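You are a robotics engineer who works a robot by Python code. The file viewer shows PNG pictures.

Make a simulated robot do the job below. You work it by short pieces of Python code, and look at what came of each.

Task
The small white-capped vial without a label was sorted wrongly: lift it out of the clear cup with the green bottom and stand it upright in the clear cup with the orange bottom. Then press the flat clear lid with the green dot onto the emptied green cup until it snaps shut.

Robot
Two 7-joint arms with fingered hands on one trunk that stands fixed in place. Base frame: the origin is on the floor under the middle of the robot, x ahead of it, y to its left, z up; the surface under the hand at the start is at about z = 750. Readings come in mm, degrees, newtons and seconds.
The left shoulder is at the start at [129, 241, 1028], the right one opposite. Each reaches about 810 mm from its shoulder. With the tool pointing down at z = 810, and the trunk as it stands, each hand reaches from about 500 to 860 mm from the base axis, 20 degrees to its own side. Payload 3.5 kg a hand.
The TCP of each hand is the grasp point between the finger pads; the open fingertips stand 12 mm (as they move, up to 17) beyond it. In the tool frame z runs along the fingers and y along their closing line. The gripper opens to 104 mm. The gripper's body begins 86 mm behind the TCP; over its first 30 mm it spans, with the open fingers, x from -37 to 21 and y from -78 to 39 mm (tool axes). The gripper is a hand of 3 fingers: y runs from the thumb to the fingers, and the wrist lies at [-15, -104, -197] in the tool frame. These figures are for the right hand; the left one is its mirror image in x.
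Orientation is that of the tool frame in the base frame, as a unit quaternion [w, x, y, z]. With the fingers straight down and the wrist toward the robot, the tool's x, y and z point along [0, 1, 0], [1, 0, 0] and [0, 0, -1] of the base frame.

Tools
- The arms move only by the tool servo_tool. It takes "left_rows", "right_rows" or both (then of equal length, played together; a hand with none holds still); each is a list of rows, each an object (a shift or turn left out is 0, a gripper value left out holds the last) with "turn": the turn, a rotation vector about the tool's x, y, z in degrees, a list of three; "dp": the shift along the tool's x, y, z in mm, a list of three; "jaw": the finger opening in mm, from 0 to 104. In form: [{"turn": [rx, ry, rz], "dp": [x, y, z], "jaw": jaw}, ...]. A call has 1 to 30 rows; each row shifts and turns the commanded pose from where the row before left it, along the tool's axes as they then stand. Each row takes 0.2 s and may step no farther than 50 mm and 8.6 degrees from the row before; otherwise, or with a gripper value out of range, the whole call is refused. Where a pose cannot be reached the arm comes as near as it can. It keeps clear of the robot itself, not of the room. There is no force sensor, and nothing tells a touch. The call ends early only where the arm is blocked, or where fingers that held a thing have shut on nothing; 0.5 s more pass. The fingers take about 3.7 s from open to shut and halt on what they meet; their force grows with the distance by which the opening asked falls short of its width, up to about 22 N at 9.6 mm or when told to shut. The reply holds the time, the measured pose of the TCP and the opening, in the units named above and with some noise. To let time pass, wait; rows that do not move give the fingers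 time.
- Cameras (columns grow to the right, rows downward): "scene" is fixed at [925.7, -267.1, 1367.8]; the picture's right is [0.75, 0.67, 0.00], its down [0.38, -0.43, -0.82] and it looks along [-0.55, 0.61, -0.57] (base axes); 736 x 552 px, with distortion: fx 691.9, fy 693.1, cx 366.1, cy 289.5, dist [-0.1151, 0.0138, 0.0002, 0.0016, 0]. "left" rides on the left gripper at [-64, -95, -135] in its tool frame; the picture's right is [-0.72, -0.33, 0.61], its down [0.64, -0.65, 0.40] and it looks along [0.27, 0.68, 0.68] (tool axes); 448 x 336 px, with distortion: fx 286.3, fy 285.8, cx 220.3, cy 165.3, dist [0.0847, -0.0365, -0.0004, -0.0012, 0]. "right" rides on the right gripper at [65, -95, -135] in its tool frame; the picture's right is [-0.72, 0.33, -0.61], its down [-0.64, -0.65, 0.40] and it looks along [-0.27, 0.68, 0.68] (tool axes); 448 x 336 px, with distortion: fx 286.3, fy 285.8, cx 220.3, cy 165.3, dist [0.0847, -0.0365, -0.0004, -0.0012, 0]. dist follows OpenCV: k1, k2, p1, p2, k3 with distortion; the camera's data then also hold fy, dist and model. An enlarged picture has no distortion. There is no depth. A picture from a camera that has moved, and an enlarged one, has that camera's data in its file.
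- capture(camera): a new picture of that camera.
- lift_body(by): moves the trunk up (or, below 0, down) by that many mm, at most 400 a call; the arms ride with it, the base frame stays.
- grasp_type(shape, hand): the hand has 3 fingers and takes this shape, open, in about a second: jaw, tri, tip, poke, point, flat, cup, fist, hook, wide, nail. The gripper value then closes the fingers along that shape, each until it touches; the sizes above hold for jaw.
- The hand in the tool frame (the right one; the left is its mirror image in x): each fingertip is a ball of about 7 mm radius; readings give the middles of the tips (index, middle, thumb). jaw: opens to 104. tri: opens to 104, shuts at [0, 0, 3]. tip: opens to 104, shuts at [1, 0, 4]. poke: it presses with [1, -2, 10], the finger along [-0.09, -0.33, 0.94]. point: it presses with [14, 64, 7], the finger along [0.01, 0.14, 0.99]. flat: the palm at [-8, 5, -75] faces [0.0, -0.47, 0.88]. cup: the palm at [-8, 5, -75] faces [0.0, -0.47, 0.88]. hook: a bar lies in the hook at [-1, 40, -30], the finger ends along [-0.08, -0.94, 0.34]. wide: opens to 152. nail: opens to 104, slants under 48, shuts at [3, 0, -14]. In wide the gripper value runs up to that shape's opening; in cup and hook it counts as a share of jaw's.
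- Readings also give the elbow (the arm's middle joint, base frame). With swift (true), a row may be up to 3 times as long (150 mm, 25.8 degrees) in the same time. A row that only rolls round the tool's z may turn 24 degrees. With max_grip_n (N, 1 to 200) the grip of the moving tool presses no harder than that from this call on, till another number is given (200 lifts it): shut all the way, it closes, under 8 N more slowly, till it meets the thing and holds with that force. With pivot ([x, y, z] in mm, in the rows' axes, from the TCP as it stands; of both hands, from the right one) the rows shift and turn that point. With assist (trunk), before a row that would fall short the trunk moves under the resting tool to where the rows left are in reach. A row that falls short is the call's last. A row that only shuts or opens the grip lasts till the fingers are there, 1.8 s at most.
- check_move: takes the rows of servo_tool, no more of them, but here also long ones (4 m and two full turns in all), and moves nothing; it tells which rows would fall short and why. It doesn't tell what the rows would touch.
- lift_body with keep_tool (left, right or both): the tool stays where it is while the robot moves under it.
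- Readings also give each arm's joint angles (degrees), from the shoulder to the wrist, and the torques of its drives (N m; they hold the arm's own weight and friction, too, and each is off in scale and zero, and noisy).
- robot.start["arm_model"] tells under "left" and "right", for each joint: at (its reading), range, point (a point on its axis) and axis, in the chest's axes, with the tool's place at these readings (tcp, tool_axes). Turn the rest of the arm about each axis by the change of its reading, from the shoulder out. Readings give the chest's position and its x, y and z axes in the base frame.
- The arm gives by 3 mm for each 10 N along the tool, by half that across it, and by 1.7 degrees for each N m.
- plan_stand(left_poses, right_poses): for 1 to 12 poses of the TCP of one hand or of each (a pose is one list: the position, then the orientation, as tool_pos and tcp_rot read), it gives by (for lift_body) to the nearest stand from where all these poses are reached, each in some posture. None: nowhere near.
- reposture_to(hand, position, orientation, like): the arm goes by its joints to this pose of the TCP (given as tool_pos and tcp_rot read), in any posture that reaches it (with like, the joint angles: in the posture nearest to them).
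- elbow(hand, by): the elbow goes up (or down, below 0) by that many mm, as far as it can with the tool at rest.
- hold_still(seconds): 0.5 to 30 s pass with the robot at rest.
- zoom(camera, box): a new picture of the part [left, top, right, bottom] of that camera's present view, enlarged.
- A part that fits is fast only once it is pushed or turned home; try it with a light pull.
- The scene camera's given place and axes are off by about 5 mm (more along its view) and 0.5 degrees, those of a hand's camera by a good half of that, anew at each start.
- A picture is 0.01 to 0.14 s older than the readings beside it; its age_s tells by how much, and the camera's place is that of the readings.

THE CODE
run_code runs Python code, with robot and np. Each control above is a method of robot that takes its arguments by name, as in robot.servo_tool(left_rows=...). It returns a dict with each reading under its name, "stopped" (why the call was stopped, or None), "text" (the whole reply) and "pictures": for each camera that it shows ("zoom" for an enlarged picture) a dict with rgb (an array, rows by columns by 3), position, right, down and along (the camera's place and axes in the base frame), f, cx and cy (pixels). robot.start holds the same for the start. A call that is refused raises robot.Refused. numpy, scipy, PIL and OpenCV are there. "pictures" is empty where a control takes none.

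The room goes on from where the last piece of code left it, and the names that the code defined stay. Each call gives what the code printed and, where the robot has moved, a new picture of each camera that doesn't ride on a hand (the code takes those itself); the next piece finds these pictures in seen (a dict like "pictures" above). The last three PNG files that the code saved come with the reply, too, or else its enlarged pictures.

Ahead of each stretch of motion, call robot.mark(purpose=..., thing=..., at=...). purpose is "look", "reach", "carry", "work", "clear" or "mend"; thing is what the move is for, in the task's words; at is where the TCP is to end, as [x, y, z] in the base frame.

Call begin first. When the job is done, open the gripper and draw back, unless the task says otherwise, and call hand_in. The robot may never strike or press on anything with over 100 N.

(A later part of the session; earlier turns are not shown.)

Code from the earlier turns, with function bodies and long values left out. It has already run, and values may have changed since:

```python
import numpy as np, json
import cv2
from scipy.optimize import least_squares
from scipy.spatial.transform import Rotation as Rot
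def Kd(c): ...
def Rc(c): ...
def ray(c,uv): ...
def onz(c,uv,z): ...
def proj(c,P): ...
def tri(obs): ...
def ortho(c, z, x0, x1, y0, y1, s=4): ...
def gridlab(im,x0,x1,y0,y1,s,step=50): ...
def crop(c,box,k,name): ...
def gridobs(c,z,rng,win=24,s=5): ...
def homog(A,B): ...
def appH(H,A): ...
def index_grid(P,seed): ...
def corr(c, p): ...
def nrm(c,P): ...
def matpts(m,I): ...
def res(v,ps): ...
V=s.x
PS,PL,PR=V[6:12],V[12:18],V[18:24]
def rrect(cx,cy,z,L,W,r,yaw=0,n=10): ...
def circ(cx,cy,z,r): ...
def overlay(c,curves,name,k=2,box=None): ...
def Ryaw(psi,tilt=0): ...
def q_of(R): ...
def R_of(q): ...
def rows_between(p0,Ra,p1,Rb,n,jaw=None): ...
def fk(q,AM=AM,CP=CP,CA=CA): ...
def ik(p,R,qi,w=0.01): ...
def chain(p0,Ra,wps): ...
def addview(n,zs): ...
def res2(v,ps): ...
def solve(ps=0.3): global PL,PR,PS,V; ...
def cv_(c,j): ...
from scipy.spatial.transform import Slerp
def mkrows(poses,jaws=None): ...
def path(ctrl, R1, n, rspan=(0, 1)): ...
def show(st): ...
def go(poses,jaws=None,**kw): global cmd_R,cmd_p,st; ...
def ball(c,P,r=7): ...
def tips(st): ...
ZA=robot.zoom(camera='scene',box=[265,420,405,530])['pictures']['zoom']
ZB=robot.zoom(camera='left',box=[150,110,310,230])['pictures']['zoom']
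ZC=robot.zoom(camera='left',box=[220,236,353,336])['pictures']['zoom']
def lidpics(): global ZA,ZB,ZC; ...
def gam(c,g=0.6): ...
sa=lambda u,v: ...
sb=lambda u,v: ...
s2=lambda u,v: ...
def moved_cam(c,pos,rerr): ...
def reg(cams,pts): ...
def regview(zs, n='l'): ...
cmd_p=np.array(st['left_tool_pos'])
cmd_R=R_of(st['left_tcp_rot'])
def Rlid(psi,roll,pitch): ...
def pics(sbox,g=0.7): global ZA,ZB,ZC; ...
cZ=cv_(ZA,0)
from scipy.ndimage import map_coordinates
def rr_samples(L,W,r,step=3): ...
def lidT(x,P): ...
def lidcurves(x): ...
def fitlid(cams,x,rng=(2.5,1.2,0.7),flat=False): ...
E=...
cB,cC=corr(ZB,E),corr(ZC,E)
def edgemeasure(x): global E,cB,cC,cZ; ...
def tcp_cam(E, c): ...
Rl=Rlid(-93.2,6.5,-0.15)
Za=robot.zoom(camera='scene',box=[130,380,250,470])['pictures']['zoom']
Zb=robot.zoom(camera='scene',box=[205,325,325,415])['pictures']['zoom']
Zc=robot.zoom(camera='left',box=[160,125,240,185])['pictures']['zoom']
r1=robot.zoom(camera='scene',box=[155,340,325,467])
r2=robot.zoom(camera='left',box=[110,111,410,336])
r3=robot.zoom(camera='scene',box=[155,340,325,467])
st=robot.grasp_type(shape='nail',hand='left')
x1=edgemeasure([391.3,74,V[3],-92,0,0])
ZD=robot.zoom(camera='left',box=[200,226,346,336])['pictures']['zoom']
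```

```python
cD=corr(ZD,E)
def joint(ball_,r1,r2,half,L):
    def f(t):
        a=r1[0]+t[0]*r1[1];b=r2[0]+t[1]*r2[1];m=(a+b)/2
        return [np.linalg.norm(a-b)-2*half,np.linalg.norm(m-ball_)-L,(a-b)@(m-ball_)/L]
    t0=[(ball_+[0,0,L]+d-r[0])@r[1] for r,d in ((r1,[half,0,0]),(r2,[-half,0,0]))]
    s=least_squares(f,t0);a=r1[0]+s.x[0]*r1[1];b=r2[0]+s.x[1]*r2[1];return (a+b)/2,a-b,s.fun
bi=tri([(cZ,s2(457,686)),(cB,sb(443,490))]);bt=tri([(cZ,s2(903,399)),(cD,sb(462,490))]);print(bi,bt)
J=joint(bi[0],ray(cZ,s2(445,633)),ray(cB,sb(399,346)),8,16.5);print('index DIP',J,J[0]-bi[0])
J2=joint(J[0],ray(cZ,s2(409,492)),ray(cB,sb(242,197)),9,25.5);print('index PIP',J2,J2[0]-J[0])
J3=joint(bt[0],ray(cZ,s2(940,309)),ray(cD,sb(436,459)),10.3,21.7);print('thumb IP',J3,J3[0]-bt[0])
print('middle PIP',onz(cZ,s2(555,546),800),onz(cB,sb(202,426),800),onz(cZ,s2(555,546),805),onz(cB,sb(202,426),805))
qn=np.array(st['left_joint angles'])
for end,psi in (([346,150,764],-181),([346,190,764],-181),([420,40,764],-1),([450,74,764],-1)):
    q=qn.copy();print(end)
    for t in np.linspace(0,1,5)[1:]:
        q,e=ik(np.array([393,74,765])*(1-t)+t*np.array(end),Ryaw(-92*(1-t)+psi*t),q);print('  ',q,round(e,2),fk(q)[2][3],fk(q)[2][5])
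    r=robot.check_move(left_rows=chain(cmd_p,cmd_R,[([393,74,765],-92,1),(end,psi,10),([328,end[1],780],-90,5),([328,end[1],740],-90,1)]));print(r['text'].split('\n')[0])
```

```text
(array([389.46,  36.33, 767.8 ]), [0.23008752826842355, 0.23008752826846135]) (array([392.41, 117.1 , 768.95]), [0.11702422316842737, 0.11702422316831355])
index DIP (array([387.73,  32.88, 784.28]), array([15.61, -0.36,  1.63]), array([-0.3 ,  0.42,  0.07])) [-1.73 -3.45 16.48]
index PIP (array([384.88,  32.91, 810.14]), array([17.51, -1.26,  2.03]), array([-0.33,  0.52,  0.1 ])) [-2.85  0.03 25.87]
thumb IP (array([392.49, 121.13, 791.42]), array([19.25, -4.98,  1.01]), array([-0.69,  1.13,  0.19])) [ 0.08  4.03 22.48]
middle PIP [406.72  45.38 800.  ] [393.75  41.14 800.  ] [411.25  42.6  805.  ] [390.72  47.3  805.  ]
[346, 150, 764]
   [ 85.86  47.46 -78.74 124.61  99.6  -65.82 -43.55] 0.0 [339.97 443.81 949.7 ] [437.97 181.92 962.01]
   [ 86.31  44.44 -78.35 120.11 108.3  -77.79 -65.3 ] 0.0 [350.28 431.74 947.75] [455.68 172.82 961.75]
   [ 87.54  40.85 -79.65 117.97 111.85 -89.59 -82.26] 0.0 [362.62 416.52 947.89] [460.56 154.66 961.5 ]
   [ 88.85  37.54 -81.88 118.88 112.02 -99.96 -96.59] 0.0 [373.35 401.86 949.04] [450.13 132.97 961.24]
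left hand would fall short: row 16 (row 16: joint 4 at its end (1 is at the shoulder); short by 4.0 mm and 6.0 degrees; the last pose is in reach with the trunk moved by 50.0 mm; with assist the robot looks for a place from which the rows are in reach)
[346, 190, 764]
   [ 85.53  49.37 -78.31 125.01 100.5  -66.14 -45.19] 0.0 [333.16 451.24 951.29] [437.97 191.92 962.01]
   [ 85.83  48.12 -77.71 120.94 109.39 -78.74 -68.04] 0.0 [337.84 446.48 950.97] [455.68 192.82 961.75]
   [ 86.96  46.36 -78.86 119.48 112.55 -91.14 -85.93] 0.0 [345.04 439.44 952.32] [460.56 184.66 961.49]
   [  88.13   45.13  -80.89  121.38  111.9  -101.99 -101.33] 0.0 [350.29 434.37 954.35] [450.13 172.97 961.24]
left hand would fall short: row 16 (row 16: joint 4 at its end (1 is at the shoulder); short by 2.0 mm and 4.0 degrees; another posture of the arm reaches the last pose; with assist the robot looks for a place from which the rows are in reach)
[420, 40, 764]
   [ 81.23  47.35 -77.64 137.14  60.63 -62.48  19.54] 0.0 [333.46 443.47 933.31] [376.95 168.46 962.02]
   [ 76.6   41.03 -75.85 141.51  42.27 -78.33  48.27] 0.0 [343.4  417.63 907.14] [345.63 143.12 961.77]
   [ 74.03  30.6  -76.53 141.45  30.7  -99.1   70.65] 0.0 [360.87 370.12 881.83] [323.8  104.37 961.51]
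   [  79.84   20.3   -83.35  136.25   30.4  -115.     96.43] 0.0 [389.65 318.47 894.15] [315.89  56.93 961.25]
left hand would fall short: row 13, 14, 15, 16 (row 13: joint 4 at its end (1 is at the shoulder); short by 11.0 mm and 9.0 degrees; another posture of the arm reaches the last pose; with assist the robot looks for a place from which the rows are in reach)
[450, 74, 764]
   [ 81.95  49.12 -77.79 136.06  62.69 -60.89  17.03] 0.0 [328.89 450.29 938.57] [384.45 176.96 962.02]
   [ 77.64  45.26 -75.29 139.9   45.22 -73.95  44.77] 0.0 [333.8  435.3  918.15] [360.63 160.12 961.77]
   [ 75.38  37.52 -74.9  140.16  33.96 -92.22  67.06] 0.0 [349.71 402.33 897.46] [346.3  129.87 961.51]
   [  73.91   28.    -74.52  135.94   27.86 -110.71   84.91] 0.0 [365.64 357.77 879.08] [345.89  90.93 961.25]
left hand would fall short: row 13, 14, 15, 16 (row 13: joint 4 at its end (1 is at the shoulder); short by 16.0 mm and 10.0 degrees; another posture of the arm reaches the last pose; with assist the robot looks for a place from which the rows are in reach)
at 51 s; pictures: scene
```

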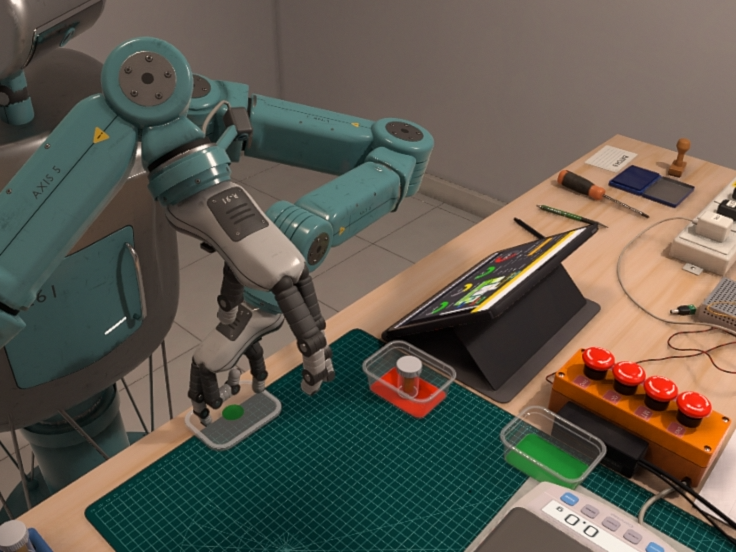

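```python
robot.mark(purpose='mend',thing='flat clear lid with the green dot',at=[346,20,765])
def onlid(x,y,psi,z0=766.3):
    b=float(np.clip((392-x)/17,0,1))
    return (np.array([x,y,z0-max(0,384.5-x)*0.0445]),Rot.from_euler('y',-2.55*b,degrees=True)*Ryaw(psi,0.3))
def trap(n,a=3):
    v=np.minimum(np.minimum(np.arange(1,n+1),np.arange(n,0,-1)),a);return np.cumsum(v)/v.sum()
p_a=np.array([393,74.5,-92.]);p_b=np.array([362,25,-184.])
P1=path([onlid(*p_a)[0]],onlid(*p_a)[1],3)
P2=[onlid(*(p_a+(p_b-p_a)*s)) for s in trap(14)]
r=robot.check_move(left_rows=mkrows(P1+P2)+chain(*P2[-1],[([346,18,764],-196,2),([340,18,780],-190,1),([330,18,780],-90,5),([330,18,738],-90,1)]));print(r['text'])
if 'every row' in r['text']:
    go(P1+P2,jaws=[84]*17)
    ZA=robot.zoom(camera='scene',box=[100,360,270,487])['pictures']['zoom']
    L5=robot.capture(camera='left')['pictures']['left']
    overlay(gam(ZA),[],'a.png',2);overlay(gam(L5),[],'b.png',2.5)
```

```text
every row is in reach
left fingertips at the last pose, as now bent (base frame): [[329.0, -23.0, 733.0], [338.0, 22.0, 785.0], [329.0, 60.0, 734.0]]
t 54.4 stopped None pos [360.6, 25.7, 764.7] cmd [362.   25.  765.3] rot err [-0.09  0.08 -0.03]
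 w 83.0 [[0.1, 44.9, 3.4], [8.5, -2.9, -51.1], [-1.7, -48.7, 4.0]] 
 q [93.4, 13.2, -85.9, 102.7, 110.8, -96.1, -92.3] tau [11.1, -0.97, 4.71, 1.5, 0.31, 0.01, 0.02] chest [108.7, -0.7, 1034.1]
at 54 s; pictures: scene, a.png, b.png
```

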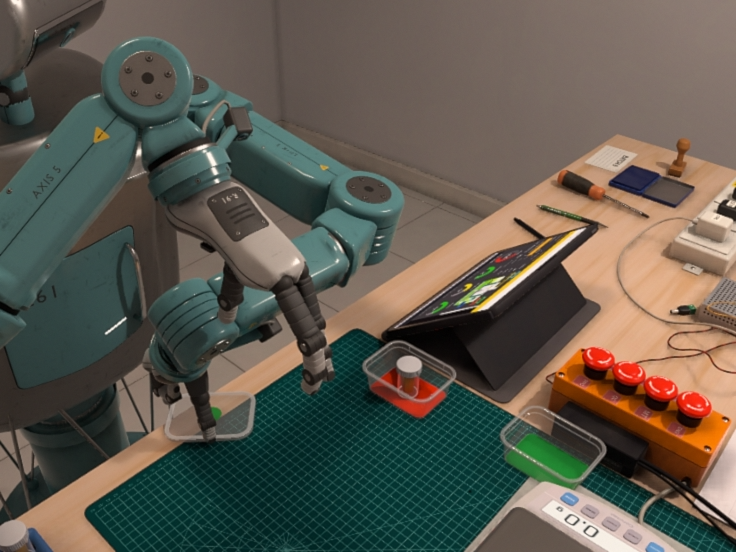

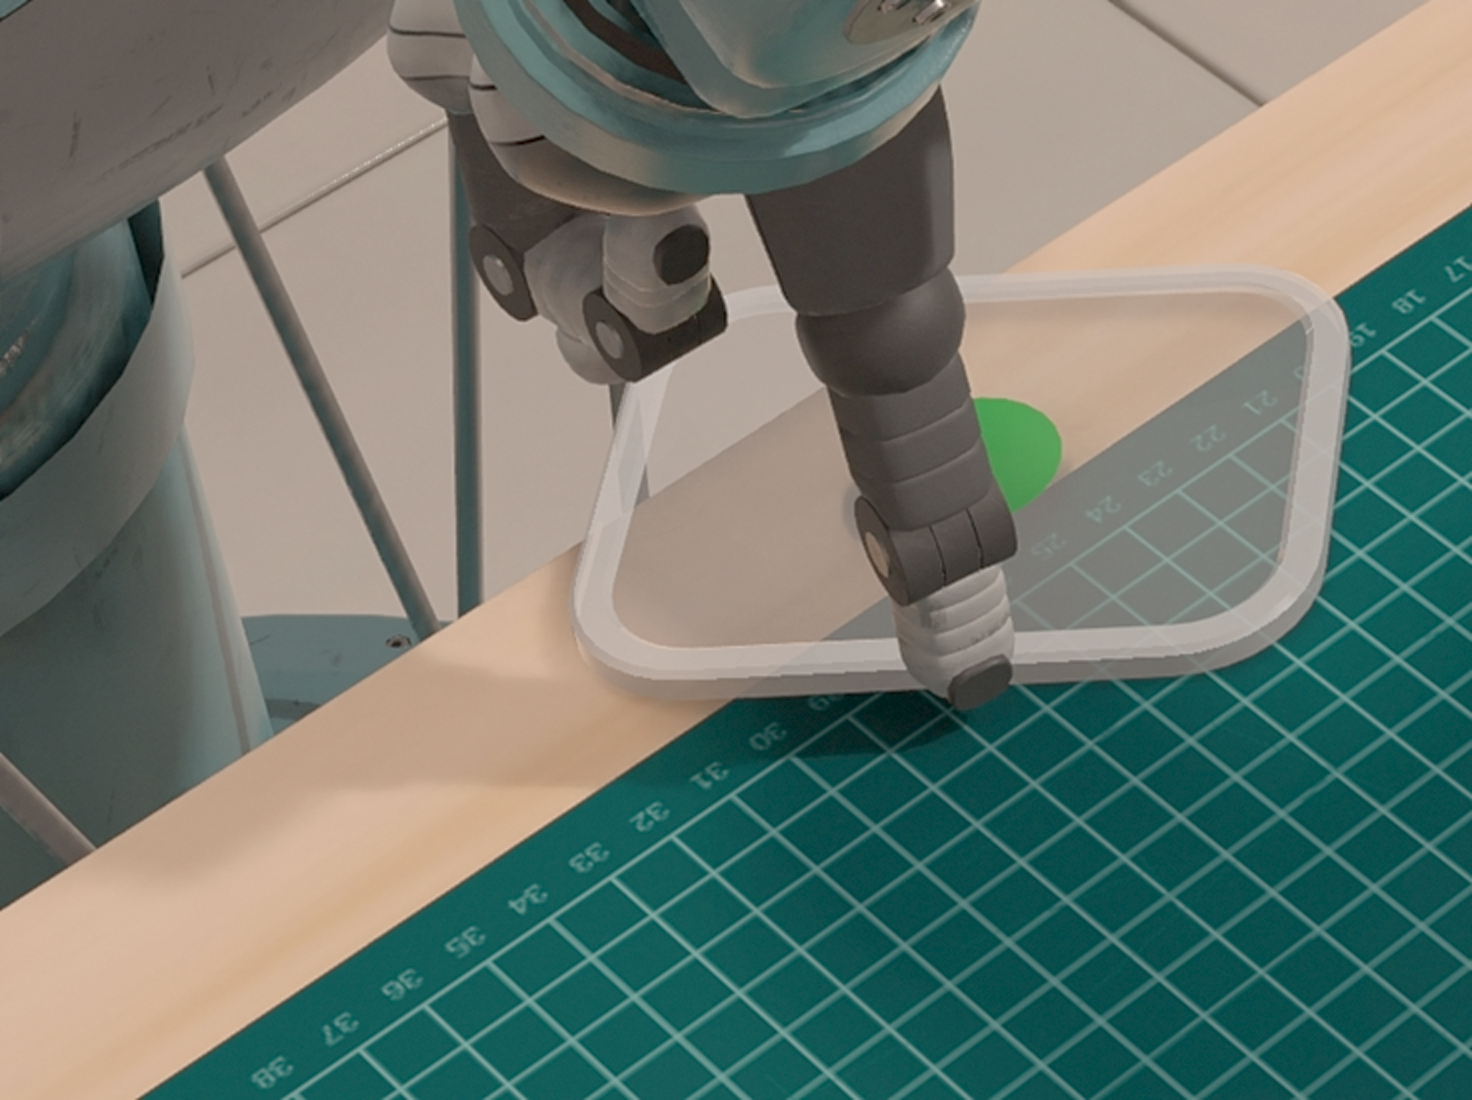

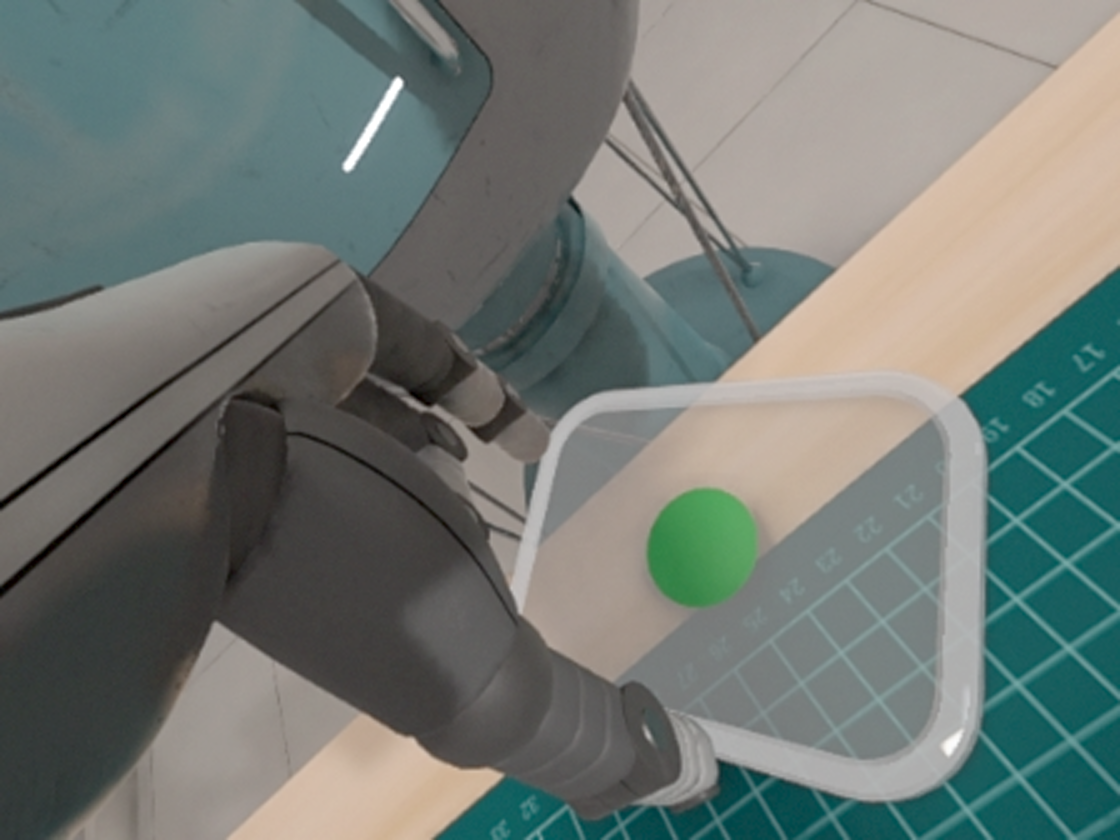

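```python
def measure(x,sbox,mboxes,lbox=[180,120,448,336],rng=(6,4,2.5,1.2,0.7)):
    global E,cZ,cC,ZA,ZC
    try: E=regview([robot.zoom(camera='left',box=b)['pictures']['zoom'] for b in mboxes])
    except Exception as ex: print('no reg',ex);E=PL
    ZA=robot.zoom(camera='scene',box=sbox)['pictures']['zoom'];ZC=robot.zoom(camera='left',box=lbox)['pictures']['zoom']
    cZ,cC=cv_(ZA,0),corr(ZC,E)
    x=fitlid([cZ,cC],x,rng=rng);print('tcp',tcp_cam(E,ZC),'tips',tips(st)[[0,2]])
    overlay(gam(cZ),lidcurves(x)[1:3],'a.png',2);overlay(gam(cC),lidcurves(x)[1:3],'b.png',2.5)
    return x
cZ=cv_(ZA,0);c_=onz(cZ,s2(962,462),754);e_=onz(cZ,s2(1230,294),754)-onz(cZ,s2(970,302),754);print(c_,np.degrees(np.arctan2(e_[1],e_[0]))-180)
x1=measure([c_[0],c_[1],750,np.degrees(np.arctan2(e_[1],e_[0]))-180,-2.5,0],[120,360,290,487],([370,130,448,240],[350,250,448,336]))
```

```text
[372.8   52.07 754.  ] -135.33818495210494
no reg need at least one array to concatenate
lid [ 377.24   50.69  752.35 -134.5    -2.6     0.64] n [37, 98] inl 97 med 0.53
tcp [360.6  25.7 764.7] tips [[316.02  28.7  759.15]
 [409.44  24.02 763.05]]
at 54 s; pictures: a.png, b.png
```

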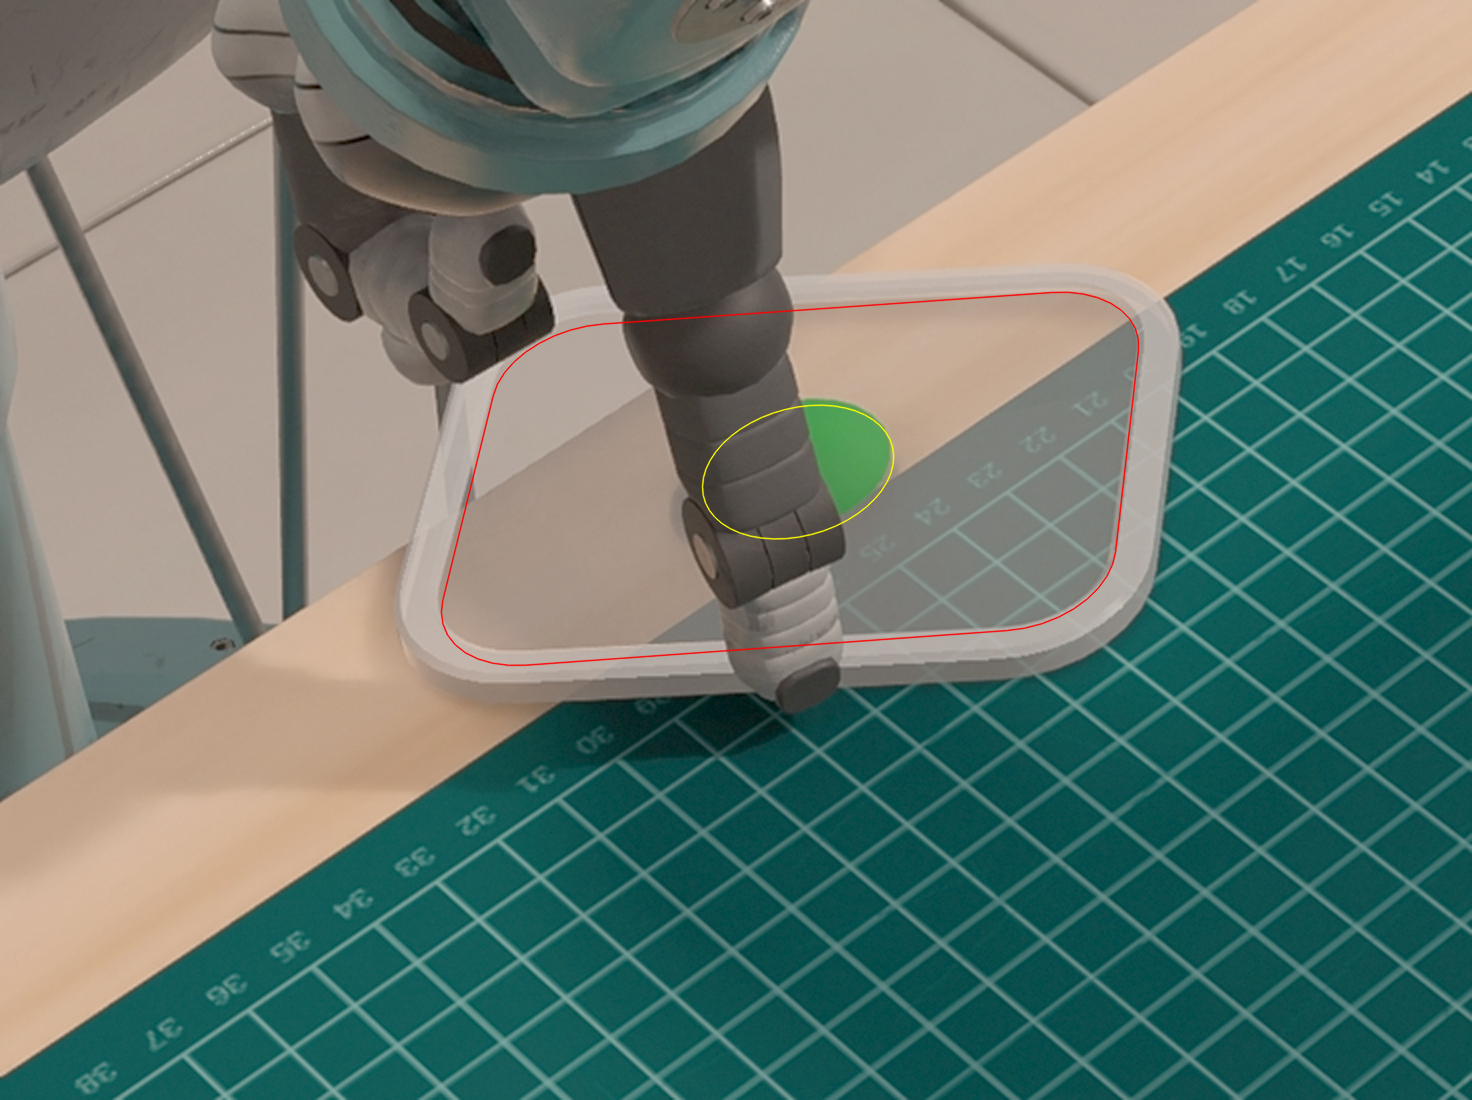

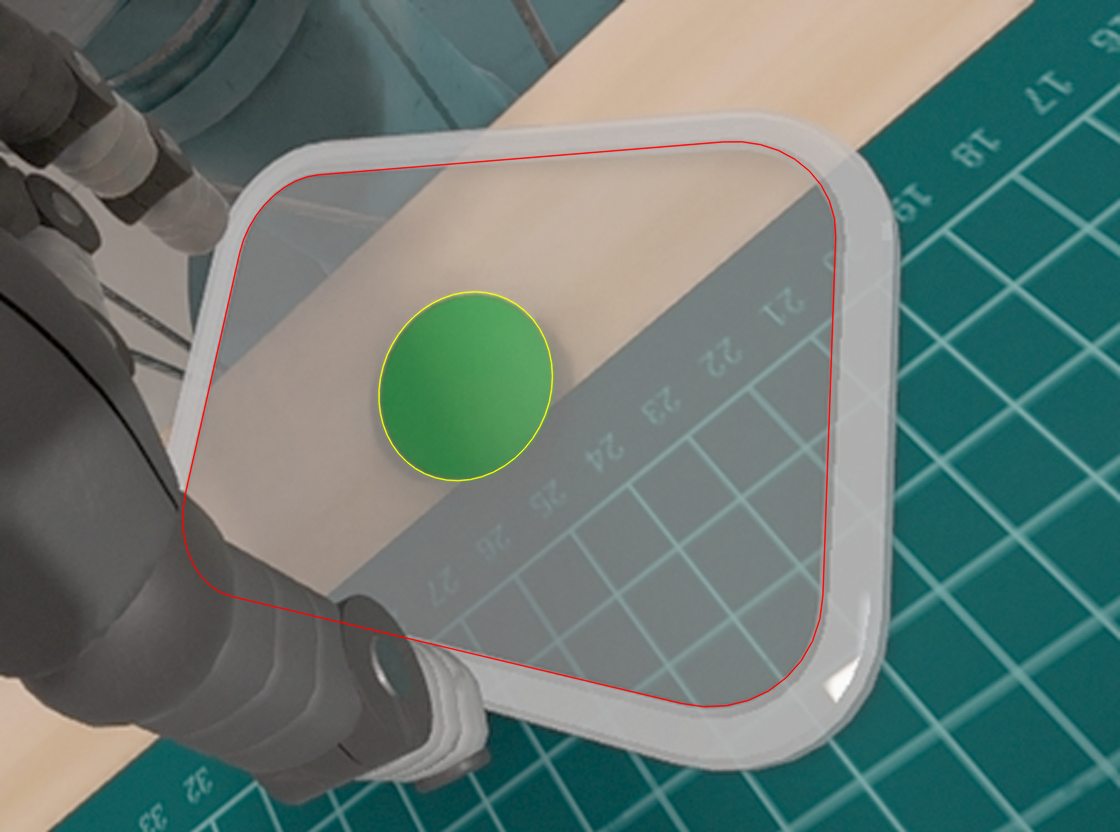

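```python
import inspect
def fitlid(cams,x,rng=(2.5,1.2,0.7),fix=None):
    x=np.array(x,float);Q,N=rr_samples(96.9,71.1,14.3);Qd,Nd=rr_samples(27.9,27.9,13.949,2)
    for rg in rng:
        obs=[]
        for c in cams:
            im=cv2.GaussianBlur(c['rgb'].astype(np.float32),(0,0),1.0);Rm=Rot.from_euler('zyx',x[3:],degrees=True)
            cl=Rm.inv().apply(c['position']-x[:3])
            for Q_,N_,z,ch,thr in ((Q,N,4,im[...,2],7),(Qd,Nd,4.2,im[...,0]+im[...,2]-2*im[...,1],40)):
                for q,n in zip(Q_,N_):
                    p=np.r_[q,z];n3=np.r_[n,0];v=cl-p
                    if z==4 and v@n3>0.9*v[2]: continue
                    ts=np.arange(-rg-.3,rg+.31,0.05);uv=proj(c,lidT(x,p+np.outer(ts,n3)))
                    if uv.min()<2 or uv[:,0].max()>im.shape[1]-3 or uv[:,1].max()>im.shape[0]-3: continue
                    pr=map_coordinates(ch,[uv[:,1],uv[:,0]],order=1);g=pr[12:]-pr[:-12];k=g.argmax()
                    if g[k]<thr or k in (0,len(g)-1): continue
                    tg=proj(c,lidT(x,np.array([p,p+[-n[1],n[0],0]])));tg=tg[1]-tg[0];tg/=np.linalg.norm(tg)
                    obs.append((c,p,uv[k+6],np.array([tg[1],-tg[0]])))
        gs=[(c,)+tuple(np.array([o[i] for o in obs if o[0] is c]) for i in (1,2,3)) for c in cams]
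        def f(x): return np.concatenate([((proj(c,lidT(x,P))-U)*Nn).sum(1) for c,P,U,Nn in gs if len(P)]+([fix(x)] if fix else []))
        s=least_squares(f,x,loss='cauchy',f_scale=0.7 if rg<2 else 2*rg-2);x=s.x
    print('lid',x,'n',[len(g[1]) for g in gs],'inl',(np.abs(s.fun)<1).sum(),'med',np.median(np.abs(s.fun)).round(2));return x
cC=reg([corr(ZC,PL)],[[(1015,175),(945,230),(751,390),(689,436),(629,485),(571,532),(680,548),(1077,372),(990,510),(1058,588)]])[0]
x1=fitlid([cZ,cC],[373,52,750,-136,-2.5,0],rng=(4,2.5,1.2,0.7))
overlay(gam(cZ),lidcurves(x1)[1:3],'a.png',2);overlay(gam(cC),lidcurves(x1)[1:3],'b.png',2.5)
print('index',tri([(cZ,s2(428,340)),(cC,sb(191,216))]),'thumb',tri([(cZ,s2(782,648)),(cC,sb(412,712))]))
print('edge',[onz(cC,sb(*uv),V[3]-2) for uv in ((520,95),(600,20),(300,302))],[onz(cZ,s2(*uv),V[3]-2) for uv in ((100,745),(900,234))])
print(cC['position']-corr(ZC,PL)['position'])
```

```text
[ 2.71 -1.96  2.61 -1.96  3.07 -2.19  2.71 -2.03  2.81 -2.24  2.87 -2.37
  2.79 -2.09  3.47 -4.98 -0.76 -2.17 -1.42 -3.05]
[-1.21 -3.32 -3.67 -0.07  0.05  0.17] 229.20870110454806
lid [ 375.6    52.46  753.54 -136.04   -1.23   -2.51] n [50, 93] inl 103 med 0.59
index (array([314.38,  29.21, 758.83]), [0.9525430180994487, 0.9525430180993327]) thumb (array([409.61,  23.44, 764.49]), [0.602034992814588, 0.6020349928145836])
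edge [array([336.88,  87.73, 748.5 ]), array([336.75, 105.5 , 748.5 ]), array([337.4 ,  34.79, 748.5 ])] [array([339.86, -44.8 , 748.5 ]), array([340.41,  97.42, 748.5 ])]
[-0.13  2.25  4.57]
at 54 s; pictures: a.png, b.png
```

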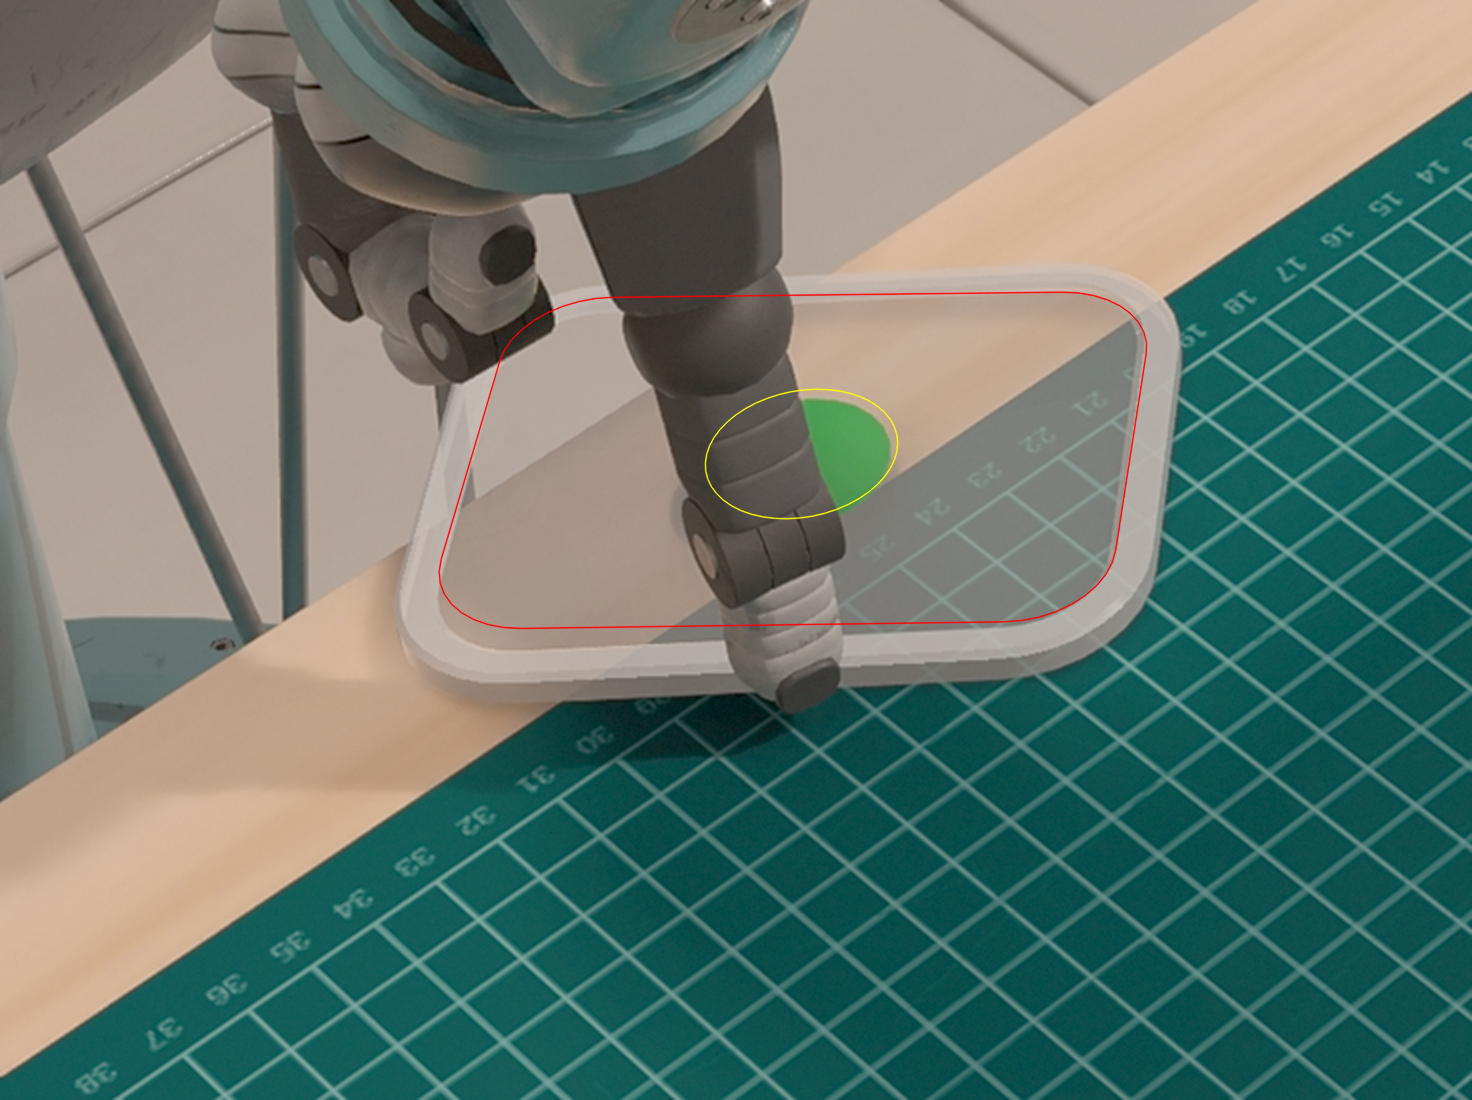

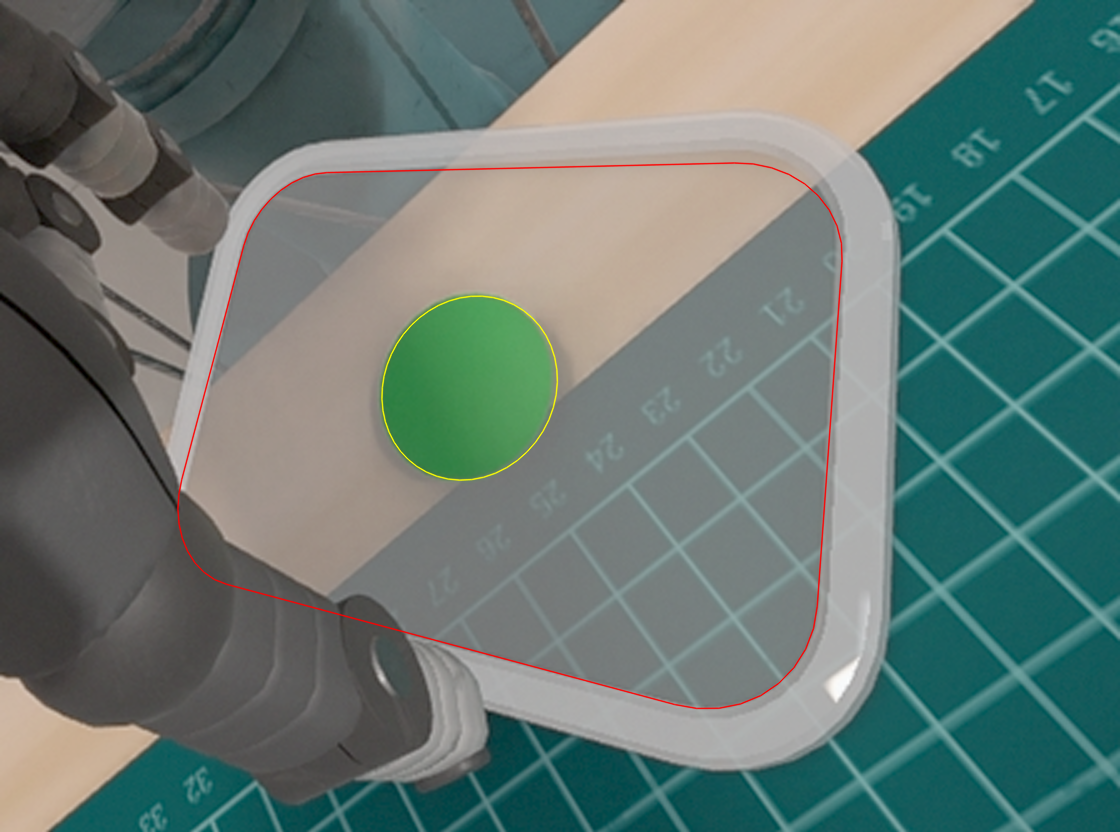

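```python
def regline(zs,base=None,rngs=(4,1.5,0.7)):
    e=np.zeros(6);base=PL if base is None else base
    I1=np.array([(x,y) for x in range(400,960,10) for y in np.arange(-125,300,10)],float)
    I2=np.array([(x,y) for x in np.arange(405,960,10) for y in range(-130,301,10)],float)
    M=matpts(V[:6],np.vstack([I1,I2]));Nn=np.vstack([np.tile([1.,0,0],(len(I1),1)),np.tile([0,1.,0],(len(I2),1))])
    for rg in rngs:
        obs=[]
        for z in zs:
            c=corr(z,base+e);im=cv2.GaussianBlur(c['rgb'].astype(np.float32),(0,0),0.7);h,w=im.shape[:2]
            front=(M-c['position'])@c['along']>30;uv=proj(c,M)
            ts=np.arange(-rg-1.2,rg+1.21,0.1)
            for i in np.where(front&(uv[:,0]>0)&(uv[:,0]<w)&(uv[:,1]>0)&(uv[:,1]<h))[0]:
                u=proj(c,M[i]+np.outer(ts,Nn[i]))
                if u.min()<1 or u[:,0].max()>w-2 or u[:,1].max()>h-2: continue
                r_,g_,b_=[map_coordinates(im[...,k],[u[:,1],u[:,0]],order=1) for k in range(3)]
                if (g_-r_).min()<8 or (b_-r_).min()<4: continue
                rd=g_[12:-12]-np.maximum(g_[:-24],g_[24:]);rs=g_[12:-12]-(g_[:-24]+g_[24:])/2;k=rs.argmax()
                if rd[k]<8: continue
                tg=proj(c,np.array([M[i],M[i]+[Nn[i][1],Nn[i][0],0]]));tg=tg[1]-tg[0];tg/=np.linalg.norm(tg)
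                obs.append((z,M[i],u[k+12],np.array([tg[1],-tg[0]])))
        gs=[(z,)+tuple(np.array([o[i] for o in obs if o[0] is z]) for i in (1,2,3)) for z in zs]
        f=lambda e:np.concatenate([((proj(corr(z,base+e),P)-U)*N_).sum(1)/0.5 for z,P,U,N_ in gs if len(P)]+[e/np.array([1.5,1.5,1.5,.1,.1,.1])])
        s=least_squares(f,e,loss='soft_l1',f_scale=2);e=s.x
    print('reg',len(obs),e,np.median(np.abs(s.fun)).round(2));return base+e
E=regline([ZC]);cC=corr(ZC,E)
x1=fitlid([cZ,cC],[373,52,750,-136,-2.5,0],rng=(2.5,1.2,0.7))
overlay(gam(cZ),lidcurves(x1)[1:3],'a.png',2);overlay(gam(cC),lidcurves(x1)[1:3],'b.png',2.5)
print('index',tri([(cZ,s2(428,340)),(cC,sb(191,216))]),'thumb',tri([(cZ,s2(782,648)),(cC,sb(412,712))]))
print('edge',[onz(cC,sb(*uv),V[3]-2) for uv in ((520,95),(600,20),(300,302))],[onz(cZ,s2(*uv),V[3]-2) for uv in ((100,745),(900,234))])
print(tcp_cam(E,ZC),st['left_tool_pos'])
```

```text
reg 49 [ 0.72 -2.8   1.64 -0.07 -0.01 -0.05] 0.07
lid [ 374.58   52.94  751.19 -134.98   -2.15   -1.71] n [62, 118] inl 147 med 0.36
index (array([313.55,  30.01, 756.64]), [0.003688871592614668, 0.0036888715926626315]) thumb (array([408.09,  24.4 , 762.57]), [0.503295234847411, 0.5032952348474018])
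edge [array([338.57,  87.51, 748.5 ]), array([338.52, 104.69, 748.5 ]), array([338.84,  36.29, 748.5 ])] [array([339.86, -44.8 , 748.5 ]), array([340.41,  97.42, 748.5 ])]
[357.88  27.87 764.2 ] [360.6, 25.7, 764.7]
at 54 s; pictures: a.png, b.png
```

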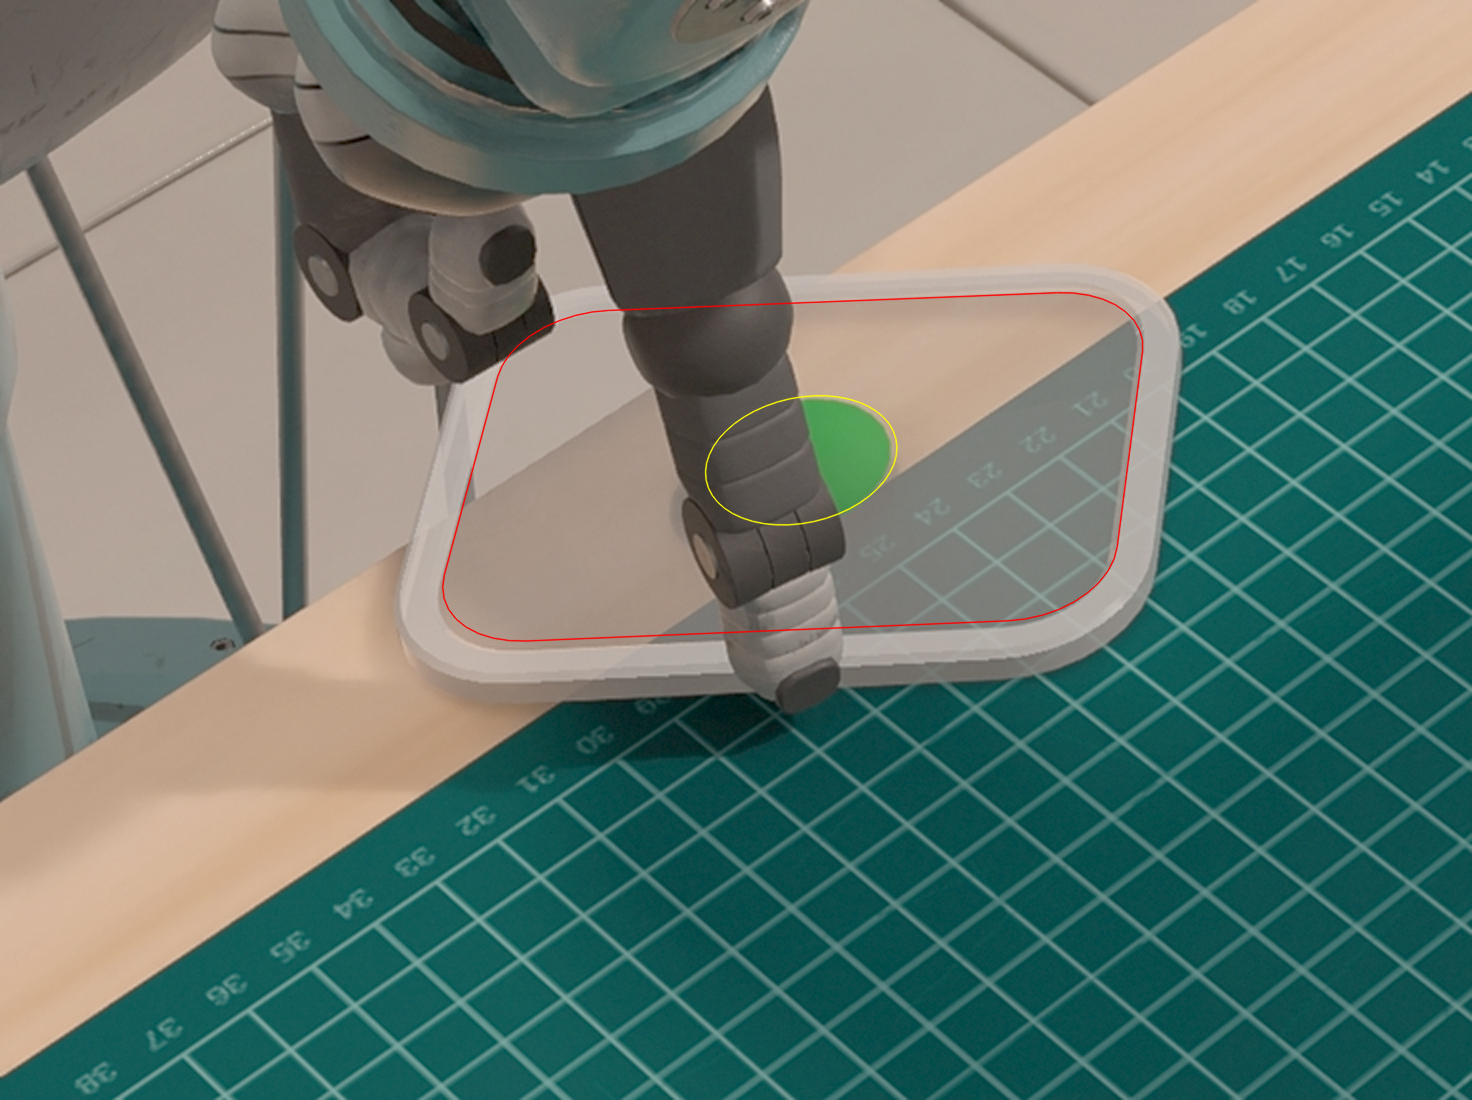

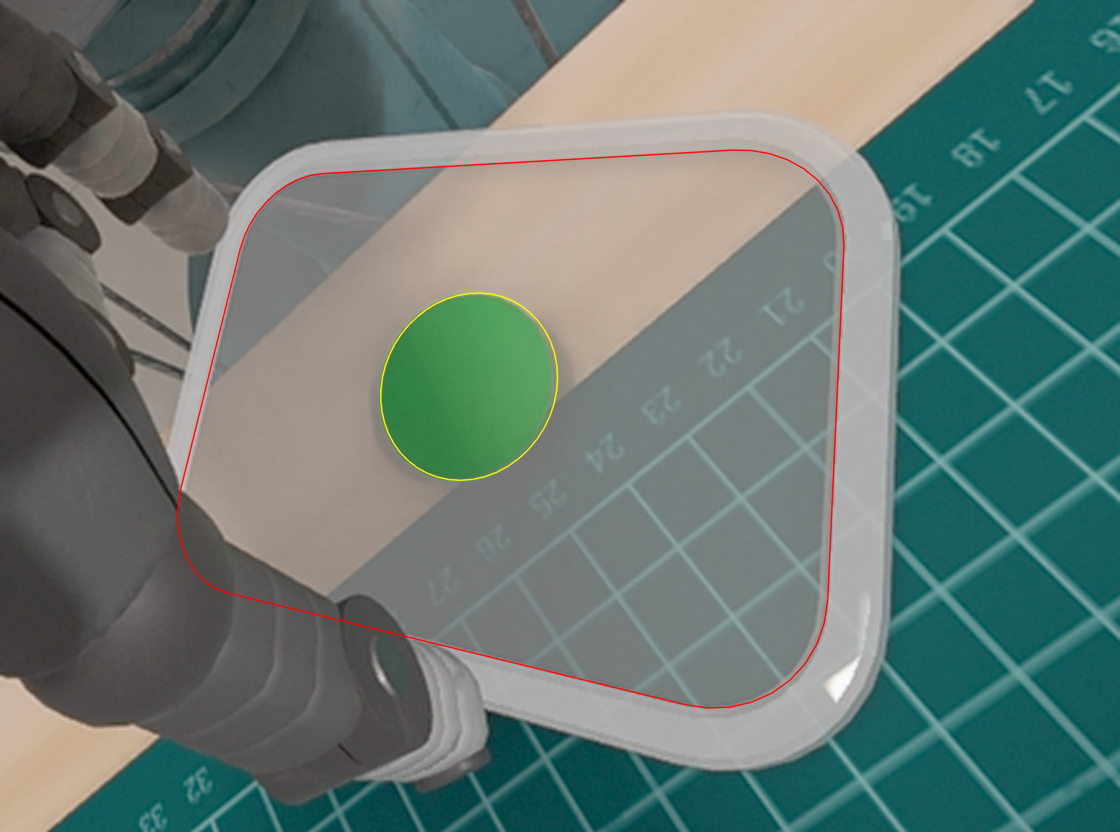

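```python
fixE=lambda x:np.array([(x[2]-(V[3]-(383.3-x[0])*0.0445))*30,(x[4]+2.55)*30,x[5]*30])
x1=fitlid([cZ,cC],[374,52.6,750.1,-135,-2.55,0],rng=(1.2,0.7),fix=fixE)
from scipy.optimize import minimize
def R2(a): a=np.radians(a);return np.array([[np.cos(a),-np.sin(a)],[np.sin(a),np.cos(a)]])
def sdf(p,L=106.5,W=80.5,r=19):
    q=np.abs(p)-[L/2-r,W/2-r];m=np.maximum(q,0);d=np.linalg.norm(m,axis=-1)
    return d+np.minimum(q.max(-1),0)-r,np.sign(p)*m/np.maximum(d,1e-9)[...,None]
def support(X):
    pts=[];w=[];f=np.clip((X[0]-339)/44.3,0,1)
    for xe,ww in ((339,1-f),(383.3,f)):
        ys=np.linspace(-80,80,161)+X[1];P=np.c_[np.full(161,xe),ys];m=sdf((P-X[:2])@R2(X[2]))[0]<0
        if m.any(): pts+=[P[m][0],P[m][-1]];w+=[ww/2]*2
    return np.array(pts)-X[:2],np.array(w)
def sim(X,tipsT,mu,k=1.0):
    X=np.array(X,float)
    for T0,T1 in zip(tipsT[:-1],tipsT[1:]):
        S,w=support(X);S=S*[1,k];cs=[]
        for t0,t1 in zip(T0,T1):
            d,n=sdf((t1-X[:2])@R2(X[2]));n=R2(X[2])@n
            if d<6.8: cs.append((t1-X[:2]-n*d,-n,6.3-d,t1-t0))
        if not cs or max(c[2] for c in cs)<=0: continue
        vel=lambda v,r:v[:2]+v[2]/40*np.stack([-r[...,1],r[...,0]],-1)
        fn=np.ones(len(cs))*.5;v=np.zeros(3)
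        for it in range(2):
            def cost(v):
                J=(w*np.sqrt((vel(v,S)**2).sum(1)+1e-4)).sum()
                for (r,n,pen,u),f in zip(cs,fn):
                    vv=vel(v,r);J+=25*max(0,pen-vv@n)**2+mu*f*np.sqrt(((vv-u)@[-n[1],n[0]])**2+1e-3)
                return J
            v=minimize(cost,v,method='BFGS').x;fn=np.array([50*max(0,pen-vel(v,r)@n) for r,n,pen,u in cs])
        X+=[v[0],v[1],np.degrees(v[2]/40)]
    return X
def cage(Xa,Xb,th,ix,s):
    X=np.array(Xa)+(np.array(Xb)-Xa)*s;X[1]-=0*np.sin(np.pi*s)
    return np.array([X[:2]+R2(X[2])@ix,X[:2]+R2(X[2])@th])
Xa=np.array([x1[0],x1[1],x1[3]])
for l,yb in ((10,35),(10,45),(0,40),(0,50),(15,35)):
    th=np.array([-59.6,l]);ix=np.array([-59.6+np.sqrt(94**2-(46.6-l)**2),46.6])
    TT=[cage(Xa,[345,yb,-180],th,ix,s) for s in np.linspace(0,1,60)]
    print(l,yb,ix,[sim(Xa,TT,mu,k).round(0) for mu,k in ((0,1),(0.3,1),(0.9,1),(0,.6),(0.5,.6))])
```

```text
lid [ 373.81   52.46  750.08 -135.33   -1.81   -0.  ] n [70, 114] inl 186 med 0.19
10 35 [26.98 46.6 ] [array([ 342.,   42., -171.]), array([ 344.,   40., -176.]), array([ 343.,   41., -173.]), array([ 345.,   39., -181.]), array([ 346.,   37., -186.])]
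10 45 [26.98 46.6 ] [array([ 342.,   50., -170.]), array([ 343.,   48., -173.]), array([ 343.,   49., -173.]), array([ 345.,   45., -181.]), array([ 346.,   44., -183.])]
0 40 [22.04 46.6 ] [array([ 342.,   46., -168.]), array([ 344.,   44., -172.]), array([ 343.,   45., -170.]), array([ 345.,   44., -176.]), array([ 345.,   40., -183.])]
0 50 [22.04 46.6 ] [array([ 342.,   55., -167.]), array([ 343.,   54., -170.]), array([ 343.,   53., -171.]), array([ 345.,   52., -176.]), array([ 345.,   49., -182.])]
15 35 [28.93 46.6 ] [array([ 348.,   47., -156.]), array([ 344.,   40., -177.]), array([ 343.,   42., -171.]), array([ 346.,   38., -183.]), array([ 347.,   37., -187.])]
at 54 s; pictures: none, as the robot has not moved
```

```python
th=np.array([-59.6,10]);ix=np.array([27,46.6]);Xb=np.array([347,30,-183.])
def cagepose(s,back=0,up=0,Xa=Xa,Xb=Xb):
    T=cage(Xa,Xb,th+[-back,back],ix+[-back,back],s);d=T[0]-T[1];psi=np.degrees(np.arctan2(d[1],d[0]));m=T.mean(0)
    return np.array([m[0]+1.7,m[1]-2.4,764.5-1.2*min(s,1)+up]),Ryaw(psi,0.15+1.45*min(s,1))
p_s,R_s=cagepose(0,4)
P1=path([cmd_p+[0,0,16],p_s+[0,0,16],p_s],R_s,14,rspan=(0.0,0.97))
sl=Slerp([0,1],Rot.concatenate([cmd_R,R_s]));P1=[(p,sl(float(s))) for (p,_),s in zip(P1,np.r_[0,trap(11,2),1,1])]
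print(np.array([p for p,_ in P1]))
P2=[cagepose(0.65*s,4*max(0,1-3*s)) for s in trap(10)]
go(P1+P2)
def measure(x,sbox=[120,360,290,487],lbox=[150,113,448,336],rng=(6,4,2.5,1.2,0.7),mboxes=([60,250,175,336],[110,85,230,175]),fix=None):
    global E,cZ,cC,ZA,ZC
    ZA=robot.zoom(camera='scene',box=sbox)['pictures']['zoom'];ZC=robot.zoom(camera='left',box=lbox)['pictures']['zoom']
    E=regline([ZC]+[robot.zoom(camera='left',box=b)['pictures']['zoom'] for b in mboxes])
    cZ,cC=cv_(ZA,0),corr(ZC,E)
    x=fitlid([cZ,cC],x,rng=rng,fix=fix);print('tcp',tcp_cam(E,ZC),'tips',tips(st)[[0,2]])
    overlay(gam(cZ),lidcurves(x)[1:3],'a.png',2);overlay(gam(cC),lidcurves(x)[1:3],'b.png',2.5)
    return x
Xm=Xa+(Xb-Xa)*0.65
x1=measure([Xm[0],Xm[1]+2,749.3,Xm[2]+2,-2.5,0],fix=fixE)
```

```text
[[362.07  25.02 766.91]
 [362.66  25.21 770.03]
 [364.66  25.86 773.95]
 [368.71  27.17 777.42]
 [374.31  28.97 779.64]
 [380.72  31.04 780.69]
 [387.45  33.22 780.9 ]
 [394.18  35.39 780.45]
 [400.55  37.45 779.17]
 [406.07  39.23 776.76]
 [410.03  40.51 773.18]
 [412.    41.15 769.23]
 [412.58  41.34 766.12]
 [412.65  41.36 764.5 ]]
t 59.6 stopped None pos [379.4, 11.8, 762.2] cmd [380.62  11.82 763.72] rot err [-0.17  0.3  -0.43]
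 w 87.5 [[-0.4, 49.2, 4.0], [9.3, -2.7, -46.2], [0.3, -49.9, 3.8]] 
 q [91.0, 23.3, -83.4, 107.3, 106.9, -76.7, -63.3] tau [11.63, -0.62, 5.08, 1.58, 0.53, 0.14, 0.1] chest [108.8, -0.8, 1034.3]
reg 121 [ 1.84 -3.5   0.13 -0.02 -0.08  0.01] 0.12
lid [ 351.48   44.83  749.09 -152.46   -2.55   -0.25] n [83, 108] inl 186 med 0.21
tcp [375.76  13.77 762.2 ] tips [[339.95 -17.48 757.41]
 [419.47  41.63 759.21]]
at 60 s; pictures: scene, a.png, b.png
```

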